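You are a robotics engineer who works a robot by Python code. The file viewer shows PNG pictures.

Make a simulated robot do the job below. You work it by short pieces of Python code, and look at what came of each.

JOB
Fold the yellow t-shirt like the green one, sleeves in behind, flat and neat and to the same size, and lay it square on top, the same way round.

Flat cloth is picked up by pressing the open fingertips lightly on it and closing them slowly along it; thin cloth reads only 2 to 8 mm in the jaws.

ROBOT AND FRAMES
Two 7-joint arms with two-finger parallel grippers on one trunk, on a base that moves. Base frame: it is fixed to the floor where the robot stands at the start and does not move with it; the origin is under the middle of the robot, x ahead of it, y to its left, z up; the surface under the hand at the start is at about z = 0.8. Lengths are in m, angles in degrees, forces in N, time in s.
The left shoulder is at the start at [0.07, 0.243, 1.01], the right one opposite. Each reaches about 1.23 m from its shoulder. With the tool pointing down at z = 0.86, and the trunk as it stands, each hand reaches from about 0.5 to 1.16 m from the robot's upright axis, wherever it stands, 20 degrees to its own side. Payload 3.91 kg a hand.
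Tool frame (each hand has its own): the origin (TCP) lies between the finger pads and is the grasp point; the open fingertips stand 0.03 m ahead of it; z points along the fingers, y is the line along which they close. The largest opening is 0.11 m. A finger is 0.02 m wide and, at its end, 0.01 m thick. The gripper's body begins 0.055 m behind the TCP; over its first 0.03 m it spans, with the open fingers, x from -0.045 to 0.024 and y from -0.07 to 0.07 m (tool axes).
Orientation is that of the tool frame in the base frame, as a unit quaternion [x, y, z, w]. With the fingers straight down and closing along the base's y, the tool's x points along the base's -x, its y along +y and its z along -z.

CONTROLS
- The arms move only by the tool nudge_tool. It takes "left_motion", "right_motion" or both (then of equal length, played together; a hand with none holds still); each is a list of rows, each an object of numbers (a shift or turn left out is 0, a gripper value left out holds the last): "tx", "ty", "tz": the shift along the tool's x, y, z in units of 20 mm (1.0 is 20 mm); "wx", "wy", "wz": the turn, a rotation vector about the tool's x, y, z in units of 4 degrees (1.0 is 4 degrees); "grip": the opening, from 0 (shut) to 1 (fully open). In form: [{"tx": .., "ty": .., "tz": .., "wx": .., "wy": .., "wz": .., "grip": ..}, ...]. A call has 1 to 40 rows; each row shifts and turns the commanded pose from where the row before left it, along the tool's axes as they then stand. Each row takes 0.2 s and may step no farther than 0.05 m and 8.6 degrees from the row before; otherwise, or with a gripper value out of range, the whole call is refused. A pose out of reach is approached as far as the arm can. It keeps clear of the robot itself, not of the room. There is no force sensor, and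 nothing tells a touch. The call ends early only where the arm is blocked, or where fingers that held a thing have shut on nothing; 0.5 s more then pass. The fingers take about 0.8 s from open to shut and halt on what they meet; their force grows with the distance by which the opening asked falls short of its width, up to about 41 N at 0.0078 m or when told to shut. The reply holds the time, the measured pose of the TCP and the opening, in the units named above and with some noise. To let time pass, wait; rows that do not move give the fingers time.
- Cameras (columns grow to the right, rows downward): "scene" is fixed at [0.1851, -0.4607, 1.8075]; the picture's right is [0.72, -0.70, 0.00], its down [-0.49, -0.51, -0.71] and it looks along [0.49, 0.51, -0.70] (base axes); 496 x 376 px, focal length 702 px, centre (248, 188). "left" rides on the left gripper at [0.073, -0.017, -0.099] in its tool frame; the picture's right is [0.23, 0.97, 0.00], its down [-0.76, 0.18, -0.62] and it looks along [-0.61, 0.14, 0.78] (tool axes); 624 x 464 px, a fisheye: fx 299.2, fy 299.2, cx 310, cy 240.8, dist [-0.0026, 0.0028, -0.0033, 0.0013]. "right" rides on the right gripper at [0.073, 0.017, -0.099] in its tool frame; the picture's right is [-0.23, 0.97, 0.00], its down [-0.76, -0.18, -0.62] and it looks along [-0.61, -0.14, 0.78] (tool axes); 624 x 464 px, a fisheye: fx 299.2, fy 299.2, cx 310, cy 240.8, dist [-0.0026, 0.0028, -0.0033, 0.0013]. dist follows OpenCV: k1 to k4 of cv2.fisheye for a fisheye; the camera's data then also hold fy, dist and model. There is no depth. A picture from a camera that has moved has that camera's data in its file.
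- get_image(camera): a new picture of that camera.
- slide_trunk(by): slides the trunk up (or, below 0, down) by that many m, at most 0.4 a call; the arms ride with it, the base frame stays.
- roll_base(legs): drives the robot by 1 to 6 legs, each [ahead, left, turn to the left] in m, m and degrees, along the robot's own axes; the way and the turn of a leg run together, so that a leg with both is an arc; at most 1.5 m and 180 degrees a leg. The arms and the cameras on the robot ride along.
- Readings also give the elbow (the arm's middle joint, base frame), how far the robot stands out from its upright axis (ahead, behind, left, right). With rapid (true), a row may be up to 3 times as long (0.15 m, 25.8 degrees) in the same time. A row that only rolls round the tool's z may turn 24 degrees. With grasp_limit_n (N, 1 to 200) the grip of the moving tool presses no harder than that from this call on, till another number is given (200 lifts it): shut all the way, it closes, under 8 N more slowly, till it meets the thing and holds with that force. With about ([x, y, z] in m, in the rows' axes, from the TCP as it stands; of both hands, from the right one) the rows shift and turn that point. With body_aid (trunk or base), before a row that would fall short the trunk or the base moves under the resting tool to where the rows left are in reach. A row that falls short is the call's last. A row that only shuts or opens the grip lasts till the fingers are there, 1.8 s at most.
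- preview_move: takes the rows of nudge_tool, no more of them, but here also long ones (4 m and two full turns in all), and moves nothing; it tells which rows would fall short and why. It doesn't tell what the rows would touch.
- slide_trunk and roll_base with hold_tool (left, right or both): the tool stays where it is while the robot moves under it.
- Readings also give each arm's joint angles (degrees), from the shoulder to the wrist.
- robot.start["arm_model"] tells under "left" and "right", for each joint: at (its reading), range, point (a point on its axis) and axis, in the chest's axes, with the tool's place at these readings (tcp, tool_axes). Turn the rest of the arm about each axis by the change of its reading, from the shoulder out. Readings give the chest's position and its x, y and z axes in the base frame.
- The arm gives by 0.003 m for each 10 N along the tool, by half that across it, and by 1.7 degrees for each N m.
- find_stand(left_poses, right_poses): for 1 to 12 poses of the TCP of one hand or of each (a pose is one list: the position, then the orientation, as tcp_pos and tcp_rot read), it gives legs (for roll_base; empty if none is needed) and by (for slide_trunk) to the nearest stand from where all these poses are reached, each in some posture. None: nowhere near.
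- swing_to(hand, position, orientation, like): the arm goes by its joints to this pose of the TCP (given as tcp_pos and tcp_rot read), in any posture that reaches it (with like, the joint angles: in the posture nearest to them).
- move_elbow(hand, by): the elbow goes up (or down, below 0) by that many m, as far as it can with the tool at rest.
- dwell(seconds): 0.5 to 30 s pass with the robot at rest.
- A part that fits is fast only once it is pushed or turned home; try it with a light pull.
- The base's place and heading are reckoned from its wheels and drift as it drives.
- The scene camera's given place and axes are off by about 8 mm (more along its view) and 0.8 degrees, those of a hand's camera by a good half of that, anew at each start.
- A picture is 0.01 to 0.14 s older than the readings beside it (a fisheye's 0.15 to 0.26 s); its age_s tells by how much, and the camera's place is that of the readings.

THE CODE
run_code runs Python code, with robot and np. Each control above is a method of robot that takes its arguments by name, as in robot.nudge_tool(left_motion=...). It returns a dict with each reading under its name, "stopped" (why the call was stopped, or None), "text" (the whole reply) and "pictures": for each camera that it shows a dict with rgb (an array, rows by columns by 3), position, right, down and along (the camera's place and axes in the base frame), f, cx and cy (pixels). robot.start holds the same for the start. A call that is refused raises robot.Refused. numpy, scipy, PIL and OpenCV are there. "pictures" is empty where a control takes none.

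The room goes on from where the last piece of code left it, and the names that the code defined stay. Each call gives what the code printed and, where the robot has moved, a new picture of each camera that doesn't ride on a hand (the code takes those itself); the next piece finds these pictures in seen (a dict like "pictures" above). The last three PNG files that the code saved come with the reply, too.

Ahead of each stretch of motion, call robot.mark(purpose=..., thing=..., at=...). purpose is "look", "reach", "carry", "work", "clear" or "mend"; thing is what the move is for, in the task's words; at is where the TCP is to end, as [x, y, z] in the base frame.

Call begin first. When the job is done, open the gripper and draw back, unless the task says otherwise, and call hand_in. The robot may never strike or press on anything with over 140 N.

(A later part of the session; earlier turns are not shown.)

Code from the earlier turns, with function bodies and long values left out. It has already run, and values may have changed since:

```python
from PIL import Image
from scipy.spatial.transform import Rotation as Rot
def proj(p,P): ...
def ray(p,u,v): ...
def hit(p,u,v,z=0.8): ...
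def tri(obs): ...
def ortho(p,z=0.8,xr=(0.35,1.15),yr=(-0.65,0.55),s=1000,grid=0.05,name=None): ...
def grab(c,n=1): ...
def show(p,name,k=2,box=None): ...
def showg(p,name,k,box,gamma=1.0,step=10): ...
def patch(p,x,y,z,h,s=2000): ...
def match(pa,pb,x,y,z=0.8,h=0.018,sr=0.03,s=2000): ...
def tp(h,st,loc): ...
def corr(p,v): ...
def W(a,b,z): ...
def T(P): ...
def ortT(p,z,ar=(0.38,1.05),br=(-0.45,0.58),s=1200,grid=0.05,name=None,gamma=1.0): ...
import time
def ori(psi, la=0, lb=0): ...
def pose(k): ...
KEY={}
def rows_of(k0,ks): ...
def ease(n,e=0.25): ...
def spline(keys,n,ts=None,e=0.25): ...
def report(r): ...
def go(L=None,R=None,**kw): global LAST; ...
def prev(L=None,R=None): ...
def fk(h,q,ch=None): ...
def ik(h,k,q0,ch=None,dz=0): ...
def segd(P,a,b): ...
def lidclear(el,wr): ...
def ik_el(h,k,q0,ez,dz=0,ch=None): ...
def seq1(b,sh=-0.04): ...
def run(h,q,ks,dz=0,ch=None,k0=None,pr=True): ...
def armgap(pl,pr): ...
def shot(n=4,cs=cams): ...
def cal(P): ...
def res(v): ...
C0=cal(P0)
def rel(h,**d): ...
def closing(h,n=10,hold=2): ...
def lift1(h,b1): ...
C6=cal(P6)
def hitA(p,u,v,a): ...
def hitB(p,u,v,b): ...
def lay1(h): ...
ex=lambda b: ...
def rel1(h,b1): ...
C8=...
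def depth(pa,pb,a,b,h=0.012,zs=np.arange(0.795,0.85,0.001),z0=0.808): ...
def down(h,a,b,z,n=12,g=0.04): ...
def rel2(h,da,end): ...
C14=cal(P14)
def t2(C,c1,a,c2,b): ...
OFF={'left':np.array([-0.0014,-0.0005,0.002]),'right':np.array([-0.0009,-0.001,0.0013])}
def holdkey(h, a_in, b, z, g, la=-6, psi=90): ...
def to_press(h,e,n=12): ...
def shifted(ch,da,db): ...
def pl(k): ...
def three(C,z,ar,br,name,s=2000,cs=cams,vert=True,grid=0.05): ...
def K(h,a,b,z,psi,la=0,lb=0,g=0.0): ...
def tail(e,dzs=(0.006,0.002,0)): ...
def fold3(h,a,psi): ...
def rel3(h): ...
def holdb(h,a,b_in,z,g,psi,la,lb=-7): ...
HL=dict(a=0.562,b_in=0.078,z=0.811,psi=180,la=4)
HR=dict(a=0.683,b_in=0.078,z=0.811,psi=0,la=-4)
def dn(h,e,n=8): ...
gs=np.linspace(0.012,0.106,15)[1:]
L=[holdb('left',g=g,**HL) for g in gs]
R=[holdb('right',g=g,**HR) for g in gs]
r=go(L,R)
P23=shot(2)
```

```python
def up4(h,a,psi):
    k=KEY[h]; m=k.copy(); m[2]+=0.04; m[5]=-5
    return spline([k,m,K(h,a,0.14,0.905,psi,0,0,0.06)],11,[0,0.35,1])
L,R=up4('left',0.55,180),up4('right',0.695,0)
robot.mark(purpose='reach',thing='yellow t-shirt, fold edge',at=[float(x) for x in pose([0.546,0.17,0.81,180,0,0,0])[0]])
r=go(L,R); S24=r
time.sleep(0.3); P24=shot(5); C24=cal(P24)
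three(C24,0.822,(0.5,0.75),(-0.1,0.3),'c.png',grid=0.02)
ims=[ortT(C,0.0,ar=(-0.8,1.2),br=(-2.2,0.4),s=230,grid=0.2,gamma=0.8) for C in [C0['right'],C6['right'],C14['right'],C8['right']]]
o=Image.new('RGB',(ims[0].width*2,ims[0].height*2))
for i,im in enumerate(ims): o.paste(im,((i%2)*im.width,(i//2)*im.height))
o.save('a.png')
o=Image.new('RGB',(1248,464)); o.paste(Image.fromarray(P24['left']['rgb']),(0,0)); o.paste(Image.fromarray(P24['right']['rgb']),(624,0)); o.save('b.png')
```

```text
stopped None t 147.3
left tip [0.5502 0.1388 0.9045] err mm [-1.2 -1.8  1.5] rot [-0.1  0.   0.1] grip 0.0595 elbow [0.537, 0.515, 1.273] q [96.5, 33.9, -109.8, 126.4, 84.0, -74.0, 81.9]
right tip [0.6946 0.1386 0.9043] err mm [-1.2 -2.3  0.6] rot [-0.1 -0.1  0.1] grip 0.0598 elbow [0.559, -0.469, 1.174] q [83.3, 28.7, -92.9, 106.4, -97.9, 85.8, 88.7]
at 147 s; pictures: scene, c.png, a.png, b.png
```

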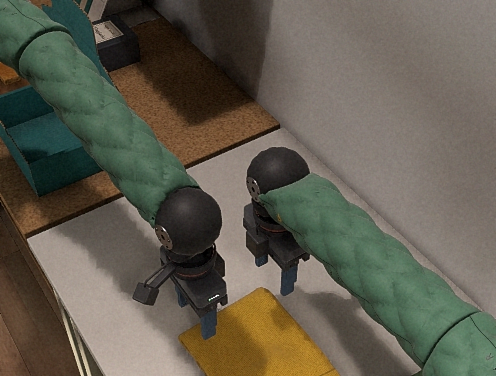

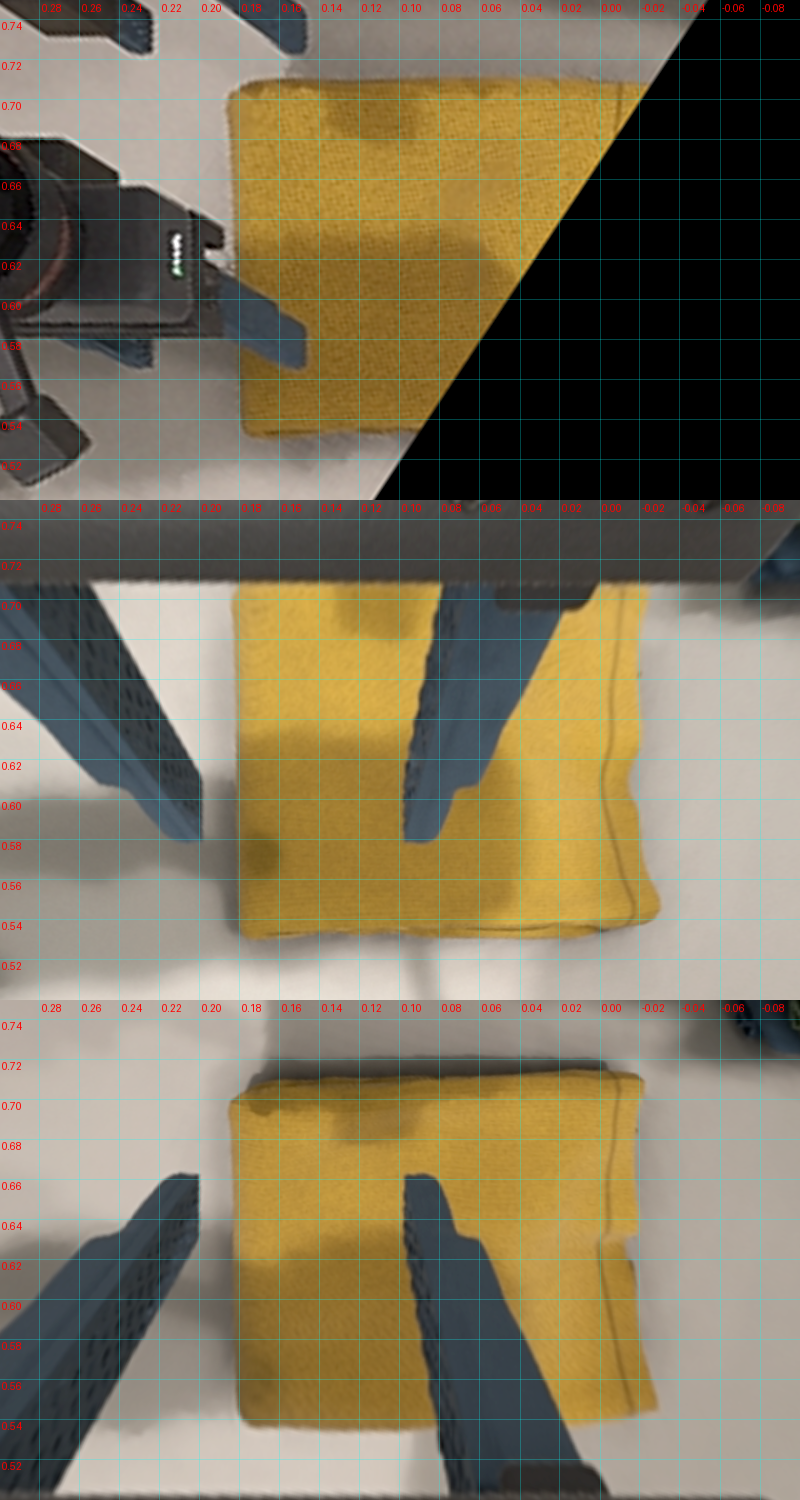

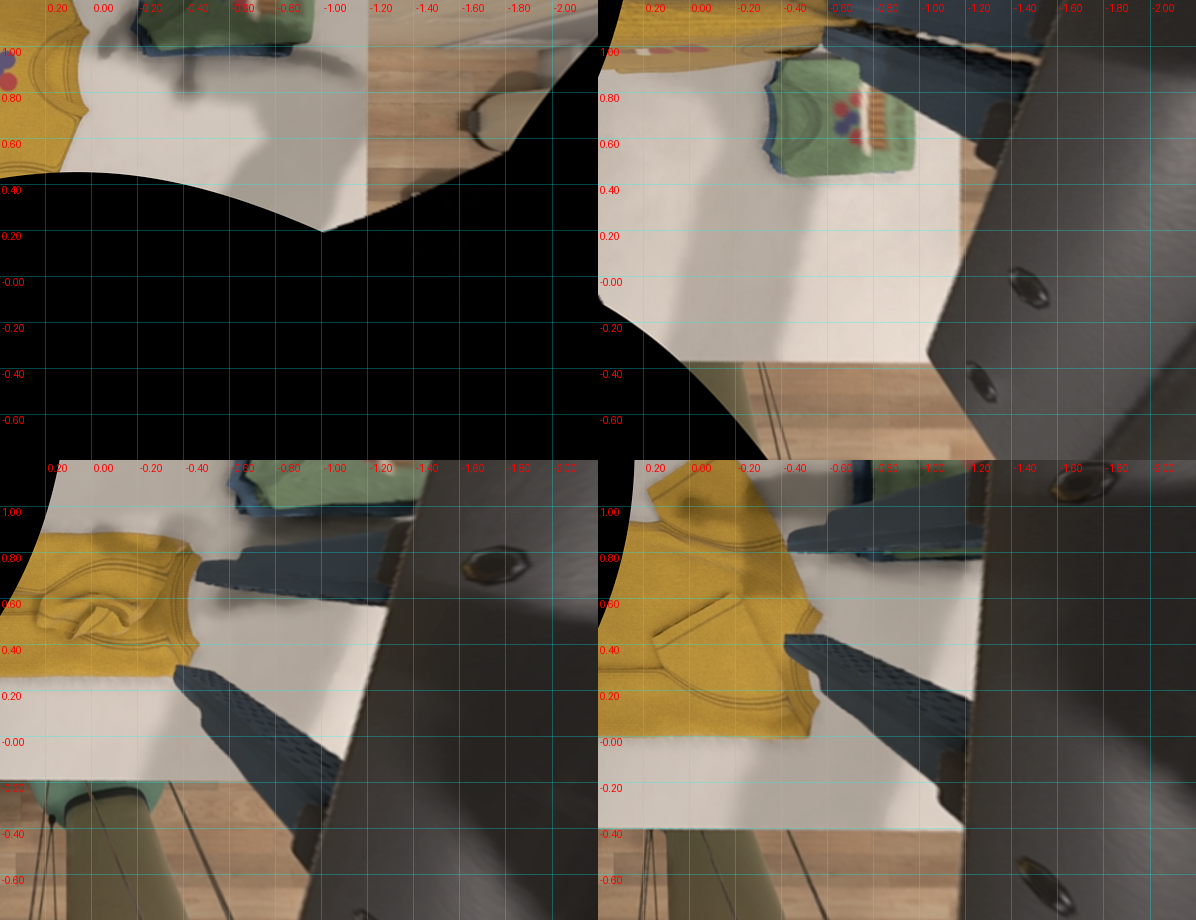

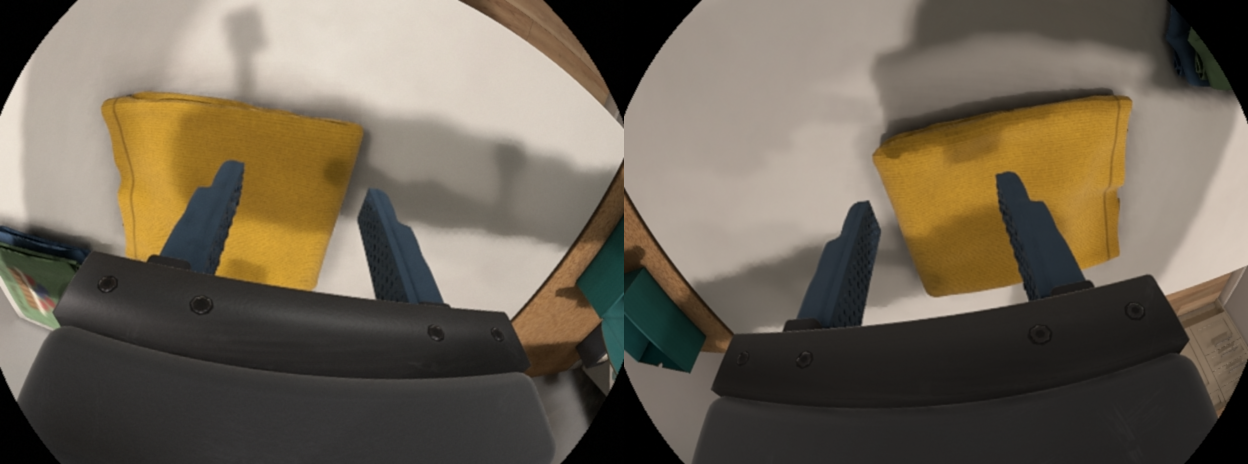

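```python
OFF={'left':np.array([-0.0012,-0.001,0.0018]),'right':np.array([-0.0012,-0.0012,0.001])}
def innerb(h,a,b_in,z,g,psi,la=0,lb=-10,gmin=0.010):
    y=T(ori(psi,la,lb).apply([0,1,0])); y=y*np.sign(y[1])
    return np.array([*(np.array([a,b_in,z])+y*max(g,gmin)/2-OFF[h]),psi,la,lb,g])
GL=dict(a=0.5445,b_in=0.153,z=0.8085,psi=180); GR=dict(a=0.6945,b_in=0.157,z=0.8085,psi=0)
L=dn('left',innerb('left',g=0.037,**GL),7); R=dn('right',innerb('right',g=0.037,**GR),7)
r=prev(L,R)
if 'every row' in r['text']:
    r=go(L,R)
    time.sleep(0.3); P25=shot(1)
    show(P25['left'],'a.png'); show(P25['right'],'b.png')
```

```text
every row is in reach
stopped None t 149.7
left tip [0.545  0.171  0.8062] err mm [-0.7 -1.3  2.7] rot [0.  0.  0.2] grip 0.0366 elbow [0.501, 0.57, 1.202] q [88.1, 40.8, -113.2, 124.5, 76.5, -61.3, 75.0]
right tip [0.694  0.1751 0.8061] err mm [-1.6 -1.3  1.8] rot [-0.  -0.1 -0.1] grip 0.0367 elbow [0.583, -0.39, 1.1389] q [80.6, 19.7, -99.9, 96.9, -101.1, 88.1, 89.7]
at 150 s; pictures: scene, a.png, b.png
```

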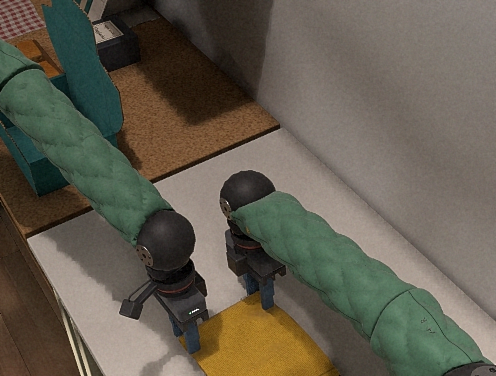

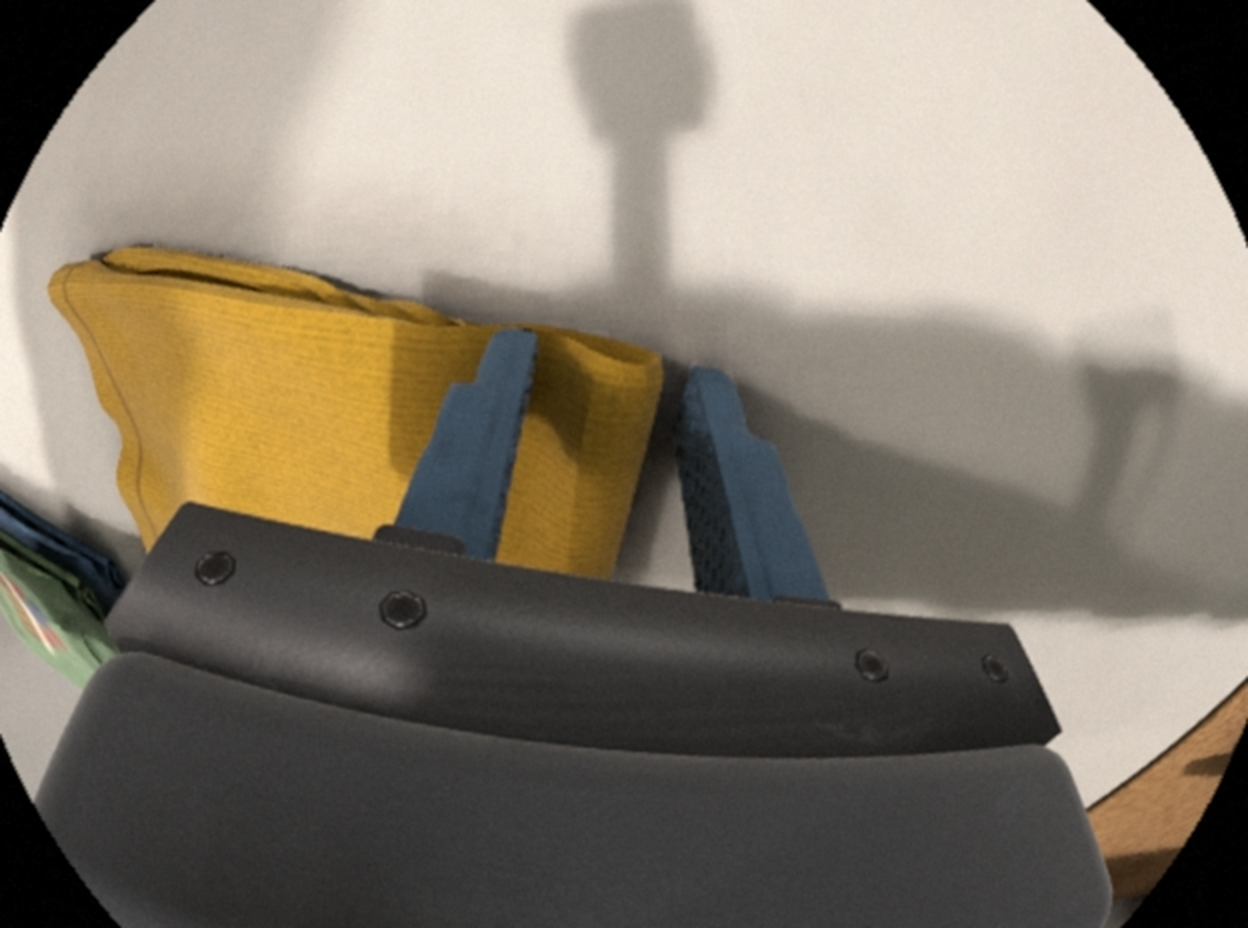

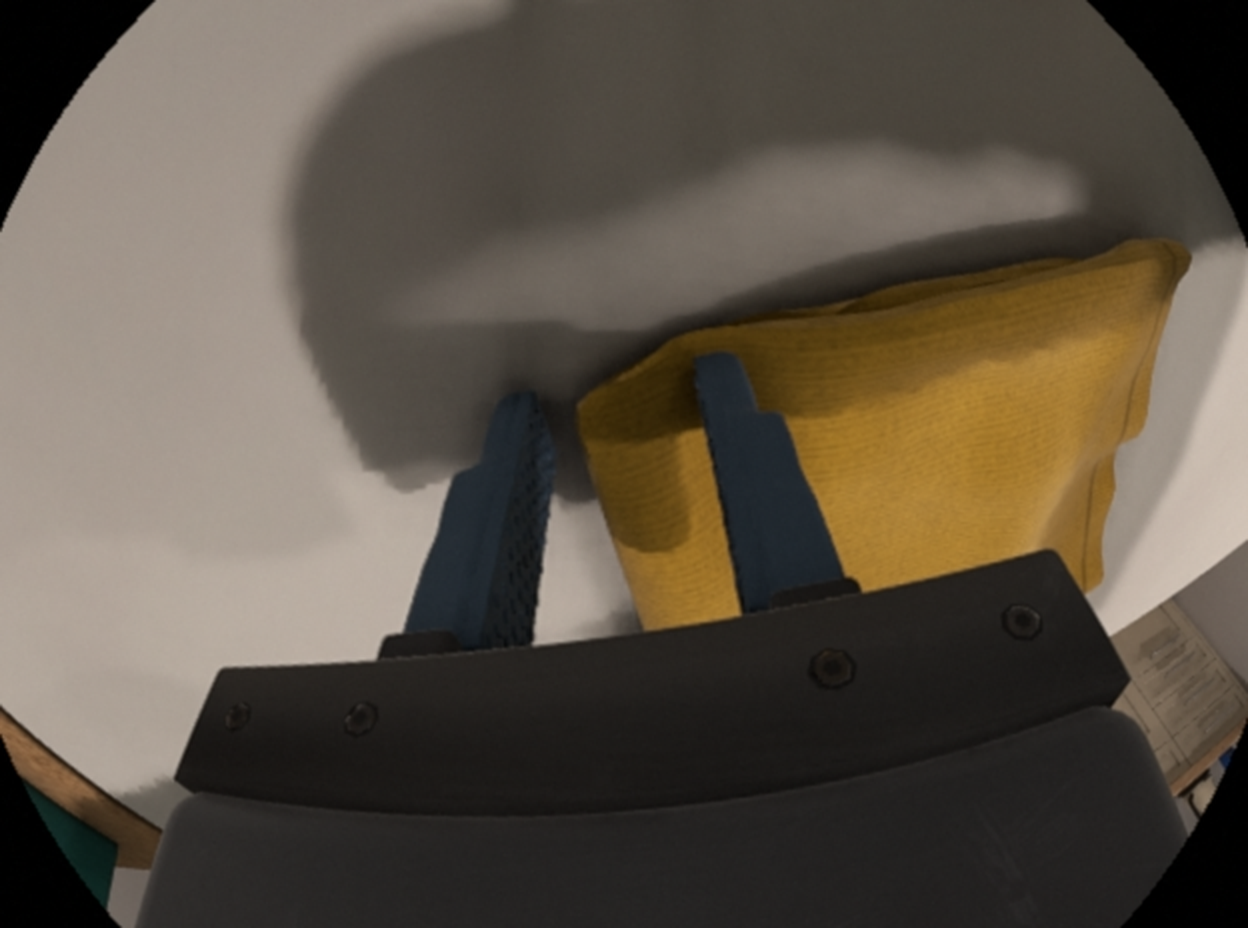

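```python
gs=list(np.linspace(0.037,0,12)[1:])+[0,0]
L=[innerb('left',g=g,**GL) for g in gs]; R=[innerb('right',g=g,**GR) for g in gs]
robot.mark(purpose='work',thing='yellow t-shirt, pinch the fold edge',at=[float(x) for x in pose(L[-1])[0]])
r=go(L,R)
time.sleep(0.3); P26=shot(2)
show(P26['left'],'a.png'); show(P26['right'],'b.png'); show(P26['scene'],'c.png',5,(150,240,350,376))
```

```text
stopped None t 152.9
left tip [0.5453 0.1578 0.8088] err mm [-0.4 -1.   2.9] rot [ 0.3 -0.  -0.2] grip 0.0063 elbow [0.507, 0.561, 1.2] q [87.9, 39.7, -112.5, 124.5, 76.5, -61.5, 76.5]
right tip [0.6941 0.162  0.8091] err mm [-1.5 -1.   2.4] rot [-0.2 -0.2 -0.3] grip 0.0075 elbow [0.58, -0.402, 1.141] q [80.8, 21.0, -99.9, 98.1, -101.1, 88.3, 89.4]
at 153 s; pictures: scene, a.png, b.png, c.png
```

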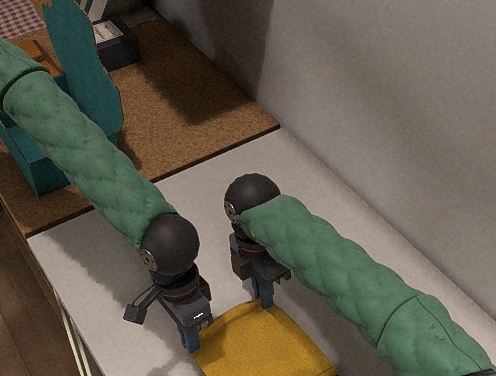

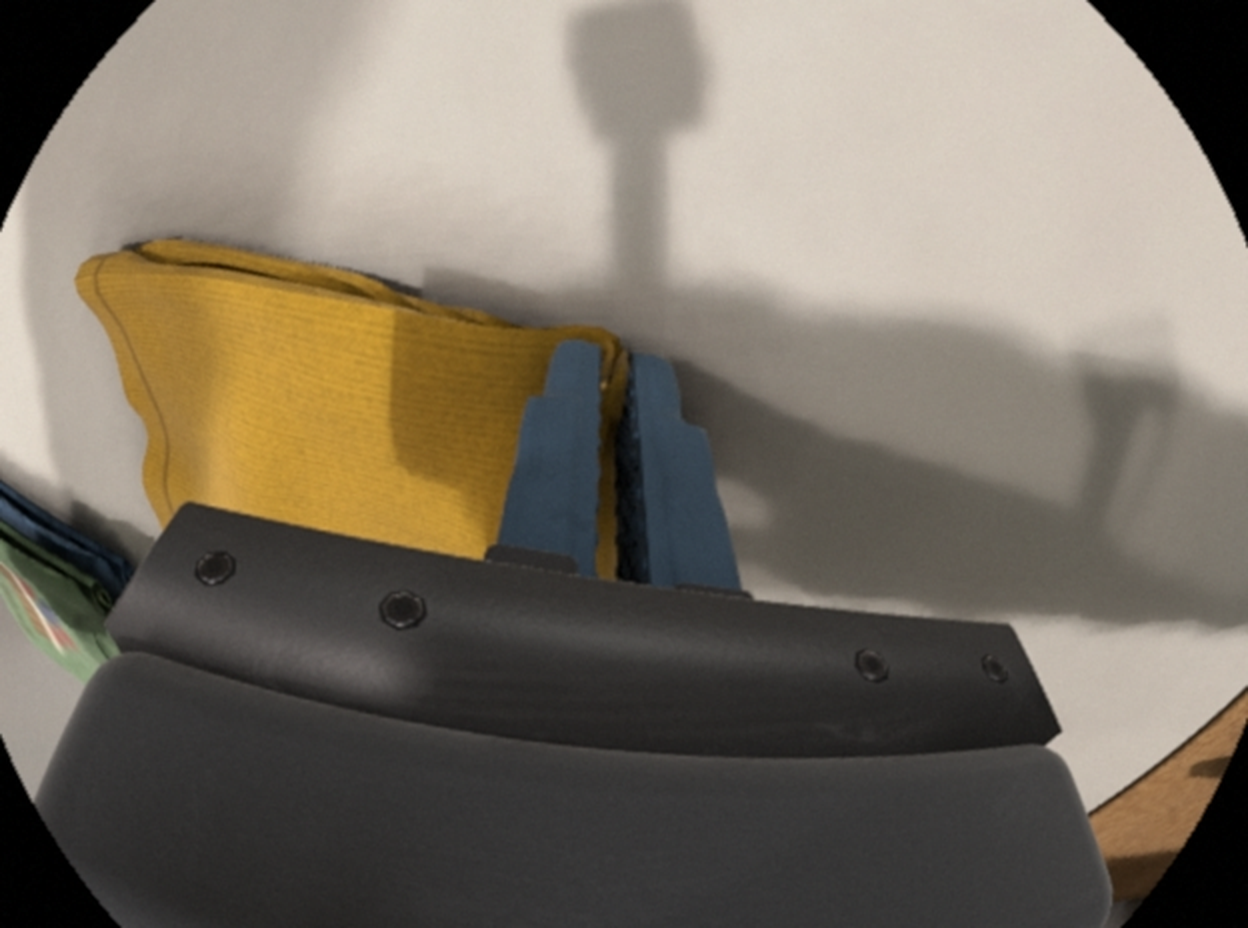

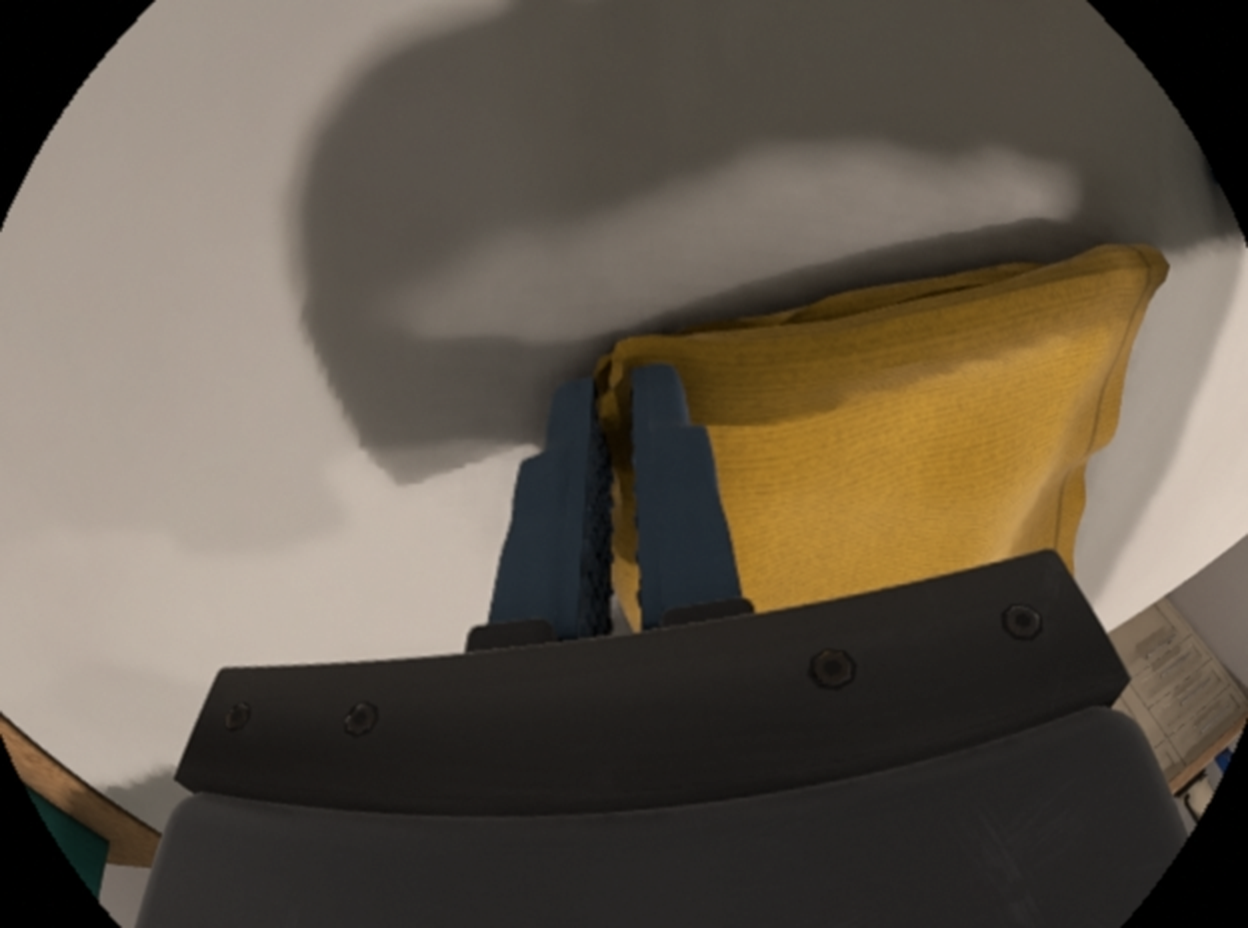

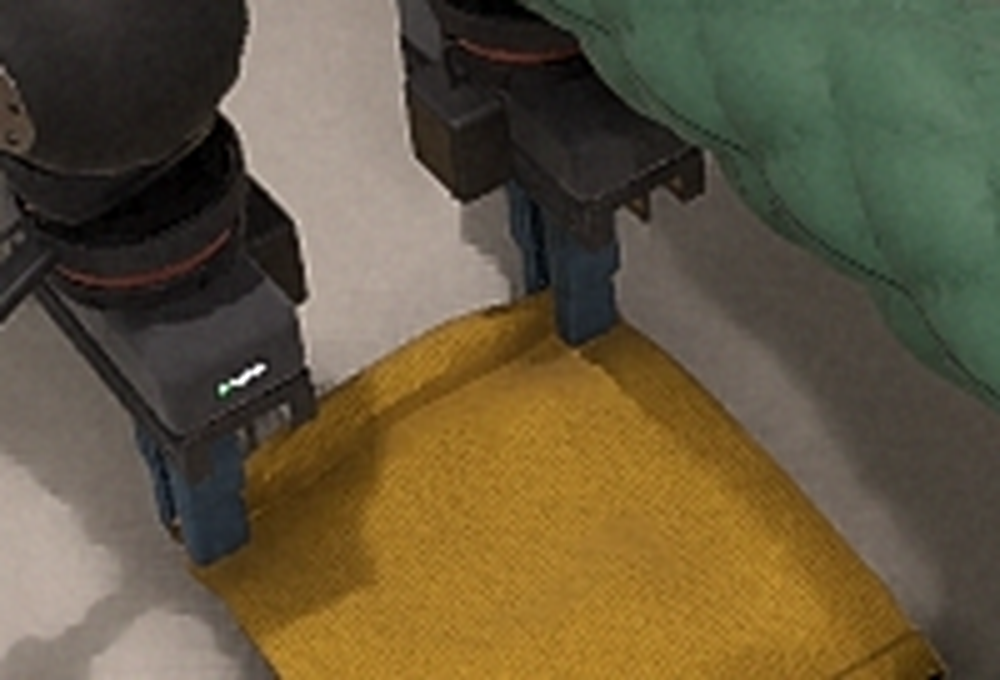

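```python
def lift4(h,a0,a1,b0,psi):
    return spline([KEY[h],K(h,a0,b0-0.008,0.86,psi,0,-8),K(h,a0+0.02,b0-0.02,0.98,psi,3,-3),K(h,a0+0.07,b0-0.018,1.055,psi,7,2),K(h,a1,b0-0.012,1.078,psi,12,6)],24,[0,0.06,0.19,0.28,0.38],e=0.2)
L=lift4('left',0.5448,0.7045,0.158,180); R=lift4('right',0.6948,0.855,0.162,0)
r=prev(L,R)
if 'every row' in r['text']:
    robot.mark(purpose='carry',thing='yellow t-shirt, folded, to the green one',at=[float(x) for x in pose(L[-1])[0]])
    r=go(L,R); S27=r
    time.sleep(0.5); P27=shot(2); C27=cal(P27)
    show(P27['left'],'a.png'); show(P27['right'],'b.png'); show(P27['scene'],'c.png')
```

```text
every row is in reach
stopped None t 158.2
left tip [0.7051 0.1455 1.0785] err mm [-0.5 -1.5  2.3] rot [0.1 0.2 0.1] grip 0.0061 elbow [0.534, 0.479, 1.3789] q [108.9, 29.7, -103.9, 112.7, 89.7, -81.5, 72.1]
right tip [0.8548 0.1486 1.0776] err mm [-1.5 -2.5  0.6] rot [-0.1  0.2  0. ] grip 0.0067 elbow [0.565, -0.462, 1.261] q [93.4, 27.7, -87.0, 93.2, -97.6, 85.4, 75.6]
at 163 s; pictures: scene, a.png, b.png, c.png
```

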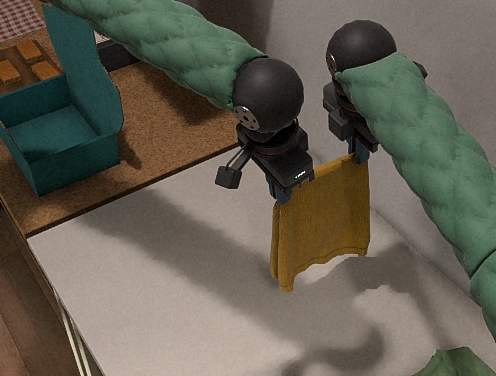

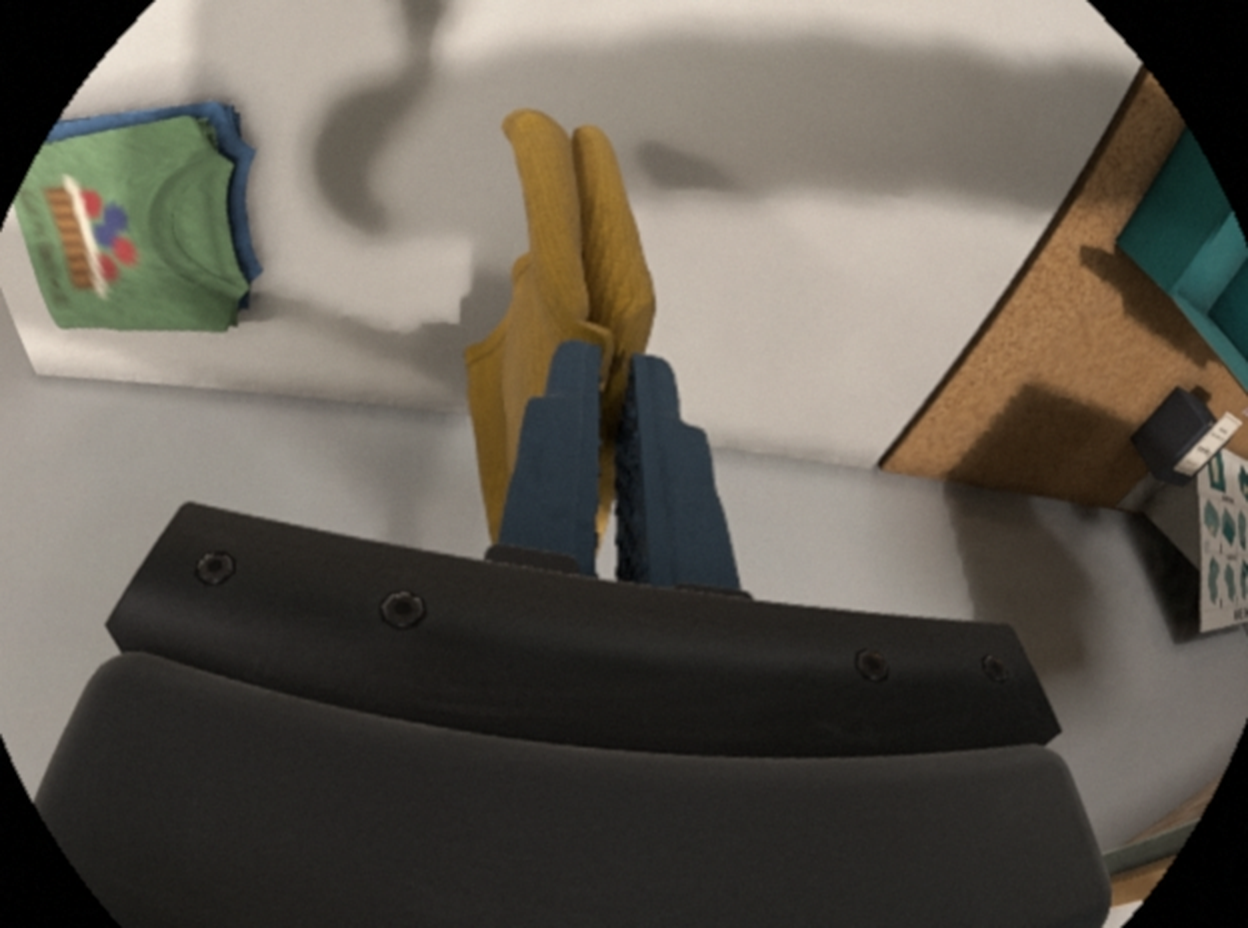

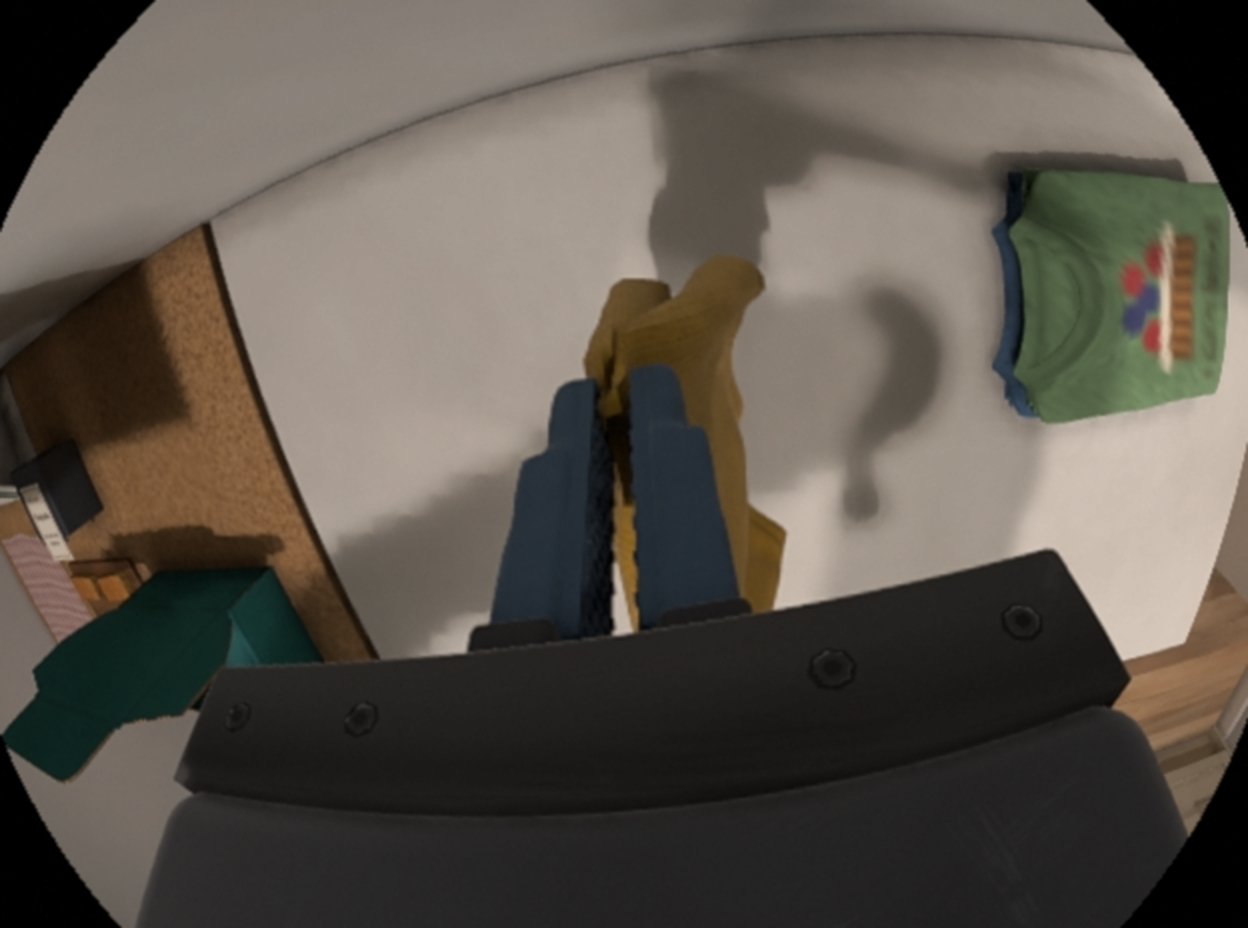

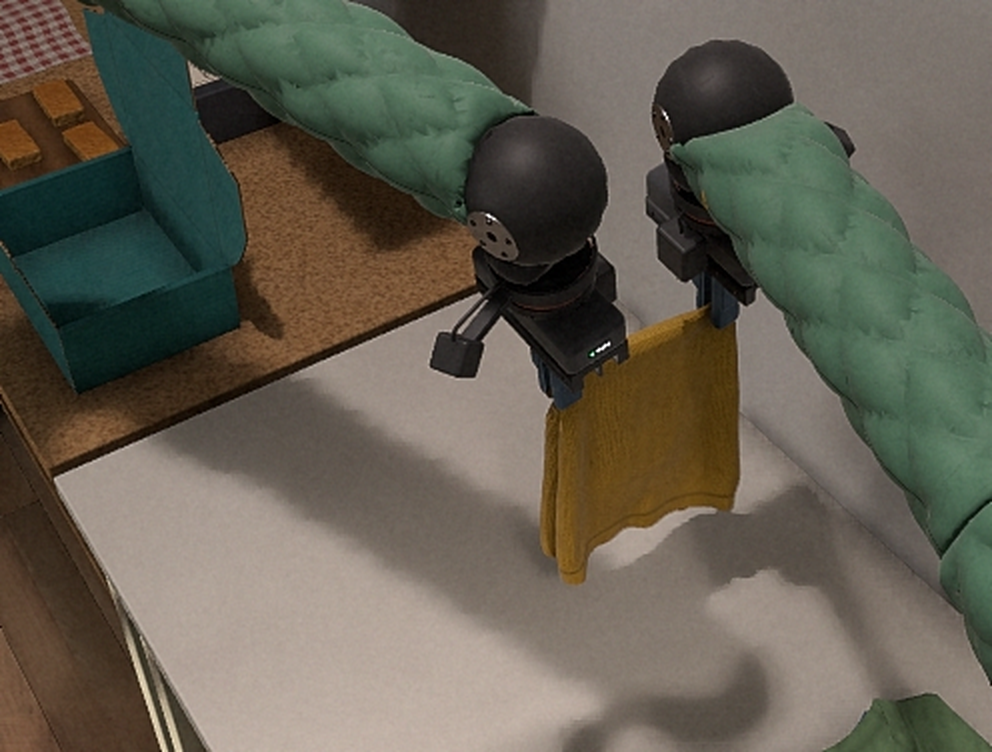

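```python
P27=shot(6); C27=cal(P27)
three(C27,0.835,(0.68,0.96),(-0.34,-0.04),'a.png',s=2000,cs=['left','right'],vert=False,grid=0.02)
showg(P27['scene'],'b.png',7,(255,145,385,300),0.6)
print('near hem',tri([(C27['scene'],287,291),(C27['left'],256,60),(C27['right'],391,265)]))
print('near hem',t2(C27,'scene',(287,291),'left',(256,60)),t2(C27,'scene',(287,291),'right',(392,266)))
print('far hem',t2(C27,'scene',(366,254),'right',(379,138)),t2(C27,'scene',(366,254),'left',(233,176)))
print('near shoulder',t2(C27,'scene',(274,277),'left',(293,64)))
for n,a,b in [('near tip',(117,83),(507,180)),('far tip',(125,144),(505,116)),('near sh',(94,58),(523,210)),('far sh',(113,165),(523,86))]: print(n,t2(C27,'left',a,'right',b))
```

```text
near hem (array([ 0.70788361, -0.02315915,  0.89703009]), [np.float64(0.002083010679054541), np.float64(0.0002602503194615331), np.float64(0.002154662044595675)])
near hem (array([0.699 , 0.1067, 0.8995]), np.float64(0.7)) (array([0.6994, 0.1051, 0.8985]), np.float64(2.2))
far hem (array([0.856 , 0.1006, 0.8924]), np.float64(1.1)) (array([0.8554, 0.099 , 0.8927]), np.float64(0.9))
near shoulder (array([0.6981, 0.1421, 0.8977]), np.float64(0.0))
near tip (array([ 0.7689, -0.0847,  0.8193]), np.float64(0.3))
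far tip (array([ 0.8621, -0.0766,  0.8324]), np.float64(0.6))
near sh (array([ 0.7257, -0.1089,  0.8336]), np.float64(0.5))
far sh (array([ 0.9025, -0.1062,  0.835 ]), np.float64(2.3))
at 164 s; pictures: a.png, b.png
```

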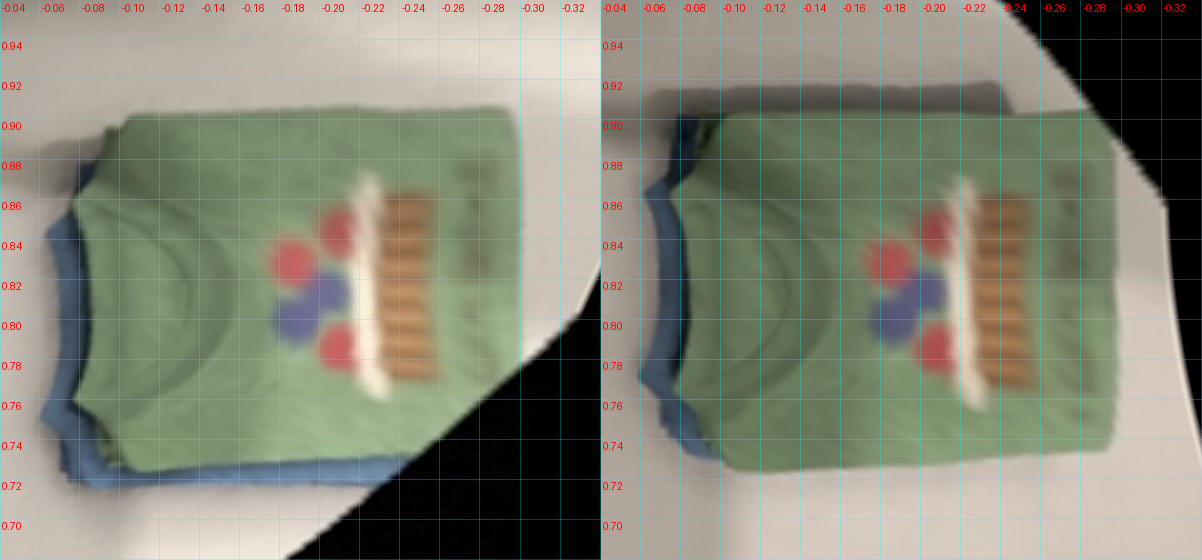

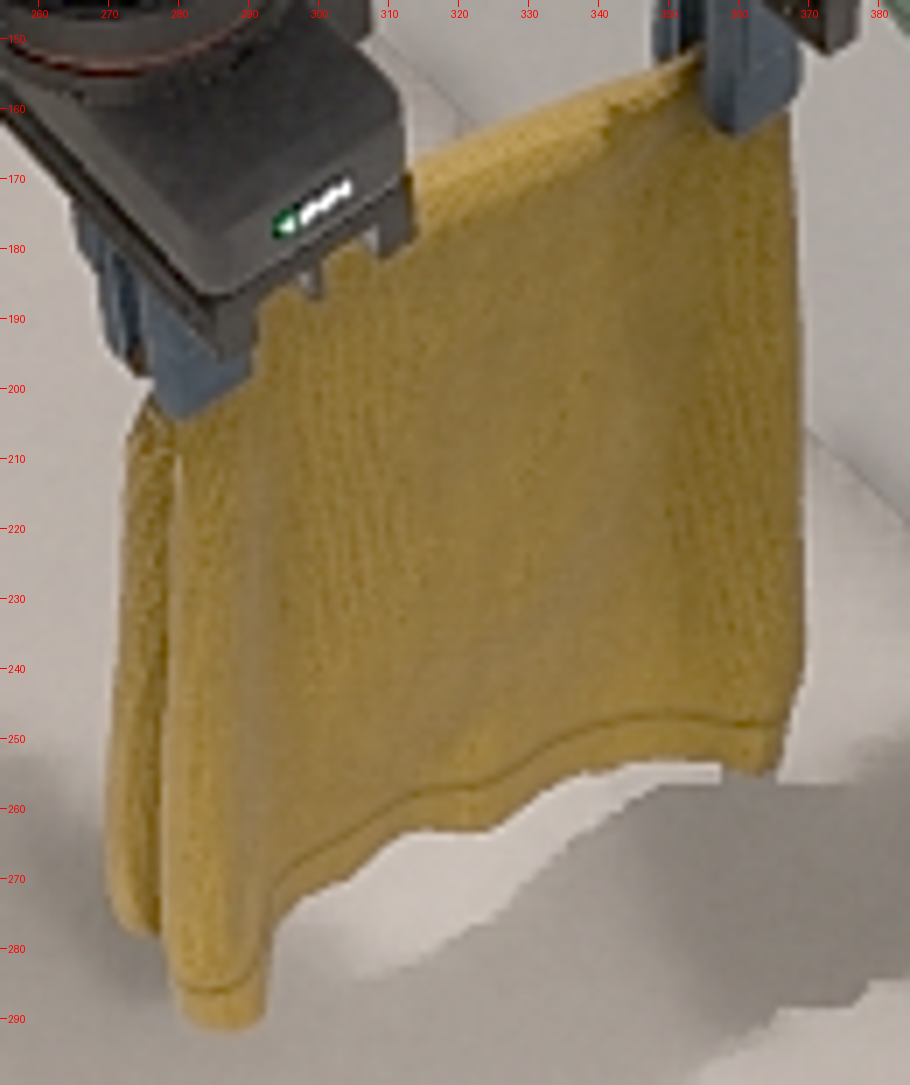

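```python
for db in (-0.165,-0.25):
    ch=shifted(S27,0,db); print(db)
    k0L=KEY['left']+[0,db,0,0,0,0,0]; k0R=KEY['right']+[0,db,0,0,0,0,0]
    LS=[[0.738,-0.02,1.01,180,15,8,0],[0.738,-0.125,1.008,180,17,14,0],[0.74,-0.215,0.95,180,20,30,0],[0.742,-0.28,0.857,180,20,44,0],[0.742,-0.315,0.885,180,20,42,0],[0.73,-0.32,0.95,180,20,25,0]]
    RS=[[0.888,-0.02,1.01,0,12,8,0],[0.888,-0.125,1.008,0,12,14,0],[0.89,-0.215,0.95,0,12,30,0],[0.892,-0.28,0.857,0,10,44,0],[0.892,-0.315,0.885,0,10,42,0],[0.88,-0.32,0.95,0,10,25,0]]
    _,ol=run('left',np.array(S27['left_joint angles']),LS,0,ch,k0L); _,orr=run('right',np.array(S27['right_joint angles']),RS,0,ch,k0R)
    print([round(float(armgap(a,b)),3) for a,b in zip(ol,orr)])
p,Rr=pose(RS[3]); print('far camera',T(p+Rr.apply([0.10,0.017,-0.099])),T(p+Rr.apply([0.10,0.017,-0.08])))
p,Rr=pose(RS[0]); print('far camera',T(p+Rr.apply([0.10,0.017,-0.099])))
```

```text
-0.165
left [ 104.   27. -108.  109.   81.  -78.   73.] 0.0 el [0.47 0.39 1.34] wr [ 0.68 -0.05  1.22] lid 0.401
left [ 105.   14. -108.  104.   81.  -83.   82.] 0.0 el [0.52 0.28 1.35] wr [ 0.68 -0.18  1.21] lid 0.492
left [ 102.   -3. -114.   93.   80.  -93.   90.] 0.0 el [0.56 0.12 1.33] wr [ 0.67 -0.33  1.13] lid 0.61
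left [  95.  -18. -122.   76.   81. -101.   90.] 0.0 el [ 0.56 -0.02  1.25] wr [ 0.69 -0.43  1.01] lid 0.704
left [  96.  -20. -119.   74.   82. -102.   89.] 0.0 el [ 0.56 -0.03  1.26] wr [ 0.69 -0.46  1.04] lid 0.729
left [ 100.  -11. -110.   86.   81.  -93.   90.] 0.0 el [0.56 0.05 1.31] wr [ 0.66 -0.41  1.14] lid 0.678
right [  89.   27.  -88.   88. -100.   79.   71.] 0.0 el [ 0.65 -0.51  1.22] wr [ 0.84 -0.05  1.22] lid 0.652
right [ 86.  39. -86.  95. -98.  74.  65.] 0.0 el [ 0.61 -0.62  1.2 ] wr [ 0.84 -0.18  1.22] lid 0.769
right [ 76.  51. -81.  98. -90.  58.  50.] 0.0 el [ 0.54 -0.72  1.15] wr [ 0.85 -0.33  1.14] lid 0.898
right [ 63.  56. -75.  92. -72.  48.  26.] 0.0 el [ 0.49 -0.76  1.09] wr [ 0.86 -0.43  1.01] lid 1.0
right [ 65.  59. -75.  93. -72.  51.  27.] 0.0 el [ 0.48 -0.78  1.11] wr [ 0.86 -0.46  1.05] lid 1.029
right [ 76.  59. -80.  99. -88.  64.  46.] 0.0 el [ 0.5  -0.77  1.16] wr [ 0.85 -0.41  1.15] lid 0.983
[0.15, 0.152, 0.146, 0.127, 0.124, 0.141]
-0.25
left [ 105.   35. -109.  111.   80.  -77.   67.] 0.0 el [0.42 0.36 1.34] wr [ 0.68 -0.05  1.22] lid 0.417
left [ 105.   23. -109.  108.   79.  -82.   78.] 0.0 el [0.49 0.26 1.35] wr [ 0.68 -0.18  1.21] lid 0.499
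left [ 103.    5. -115.   99.   77.  -93.   89.] 0.0 el [0.55 0.11 1.33] wr [ 0.67 -0.33  1.13] lid 0.612
left [  96.   -9. -121.   85.   77. -101.   91.] 0.0 el [ 0.57 -0.02  1.26] wr [ 0.69 -0.43  1.01] lid 0.706
left [  97.  -11. -119.   83.   79. -101.   91.] 0.0 el [ 0.57 -0.04  1.27] wr [ 0.69 -0.46  1.04] lid 0.731
left [ 100.   -2. -110.   94.   78.  -93.   90.] 0.0 el [0.56 0.05 1.31] wr [ 0.66 -0.41  1.14] lid 0.679
right [  89.   19.  -89.   81. -101.   79.   73.] 0.0 el [ 0.66 -0.52  1.22] wr [ 0.84 -0.05  1.22] lid 0.652
right [ 87.  31. -86.  91. -99.  75.  69.] 0.0 el [ 0.64 -0.63  1.2 ] wr [ 0.84 -0.18  1.22] lid 0.769
right [ 77.  44. -81.  96. -94.  59.  57.] 0.0 el [ 0.58 -0.75  1.14] wr [ 0.85 -0.33  1.14] lid 0.898
right [ 64.  50. -76.  92. -79.  47.  35.] 0.0 el [ 0.52 -0.8   1.07] wr [ 0.86 -0.43  1.01] lid 1.0
right [ 66.  53. -75.  93. -79.  50.  35.] 0.0 el [ 0.51 -0.82  1.09] wr [ 0.86 -0.46  1.05] lid 1.029
right [ 77.  52. -80.  99. -92.  64.  53.] 0.0 el [ 0.54 -0.81  1.15] wr [ 0.85 -0.41  1.15] lid 0.983
[0.151, 0.155, 0.155, 0.139, 0.136, 0.153]
far camera [ 0.97641777 -0.38183971  0.95412011] [ 0.9787911  -0.3686412   0.94066029]
far camera [ 0.95974708 -0.05478789  1.15342998]
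at 164 s; pictures: none, as the robot has not moved
```

```python
robot.mark(purpose='carry',thing='yellow t-shirt, folded, to the green one',at=[float(x) for x in pose(KEY['left']+[0,-0.17,0,0,0,0,0])[0]])
r=robot.roll_base(legs=[[-0.031,-0.167,0.0]]); S28=r; LAST=r
print(r['text'])
for h in ['left','right']:
    d=T(tp(h,r,(0,0,0.03)))-T(tp(h,S27,(0,0,0.03))); print(h,d.round(4),np.degrees((Rot.from_quat(r[h+'_tcp_rot'])*Rot.from_quat(S27[h+'_tcp_rot']).inv()).as_rotvec()).round(2))
    KEY[h]=KEY[h]+np.r_[d[0],d[1],0,0,0,0,0]
time.sleep(0.8); P28=shot(5); C28=cal(P28)
three(C28,0.835,(0.68,0.96),(-0.34,-0.04),'a.png',s=2000,cs=['left','right'],vert=False,grid=0.02)
for c in ['left','right']:
    for n,a,b in [('print',0.81,-0.2),('near sh',0.728,-0.108),('far sh',0.9,-0.105),('far fold',0.89,-0.285),('near fold',0.74,-0.285)]:
        X0=W(a,b,0.835); X,m=match(C27[c],C28[c],X0[0],X0[1],0.835,h=0.025,sr=0.02,s=3000); print(c,n,(T(X-X0)*1000).round(1),round(m,2))
show(P28['left'],'b.png'); show(P28['right'],'c.png')
```

```text
time: 165.8
left_tcp_pos: [0.6822, -0.1584, 1.1072]
left_tcp_rot: [0.086, 0.99, 0.041, 0.108]
left_grip_width: 0.0061
left_joint angles: [108.8, 29.7, -103.9, 112.7, 89.6, -81.4, 72.2]
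left_elbow: [0.504, 0.31, 1.379]
right_tcp_pos: [0.8298, -0.1826, 1.1069]
right_tcp_rot: [0.989, -0.087, 0.11, -0.042]
right_grip_width: 0.0067
right_joint angles: [93.4, 27.8, -87.0, 93.2, -97.7, 85.4, 75.6]
right_elbow: [0.534, -0.631, 1.261]
trunk travel left (down, up): [-0.675, 0.265]
robot x, y, heading: [-0.0306, -0.1691, -0.1]
stands out: [0.93, 0.27, 0.56, 0.54]
chest position: [-0.0173, -0.1702, 1.2293]
chest axes: [[0.9999, -0.0009, -0.011], [0.0009, 1.0, 0.0009], [0.011, -0.0009, 0.9999]]
left [ 0.0007 -0.1738 -0.0005] [-0.12 -0.1  -0.02]
right [ 7.000e-04 -1.738e-01  1.000e-04] [ 0.13 -0.01 -0.1 ]
left print [-0.2 -0.7  0. ] 0.97
left near sh [-0.5 -0.8  0. ] 0.9
left far sh [ 18.8 -13.8   0. ] 0.73
left far fold [-0.3 -0.1  0. ] 0.94
left near fold [ 7.5 21.7  0. ] 0.19
right print [-0.1 -1.   0. ] 0.97
right near sh [ -1.1 -10.7   0. ] 0.93
right far sh [-1.4  0.1  0. ] 0.67
right far fold [-20.8  15.5   0. ] 0.49
right near fold [-0.3 -0.1  0. ] 0.98
at 168 s; pictures: scene, a.png, b.png, c.png
```

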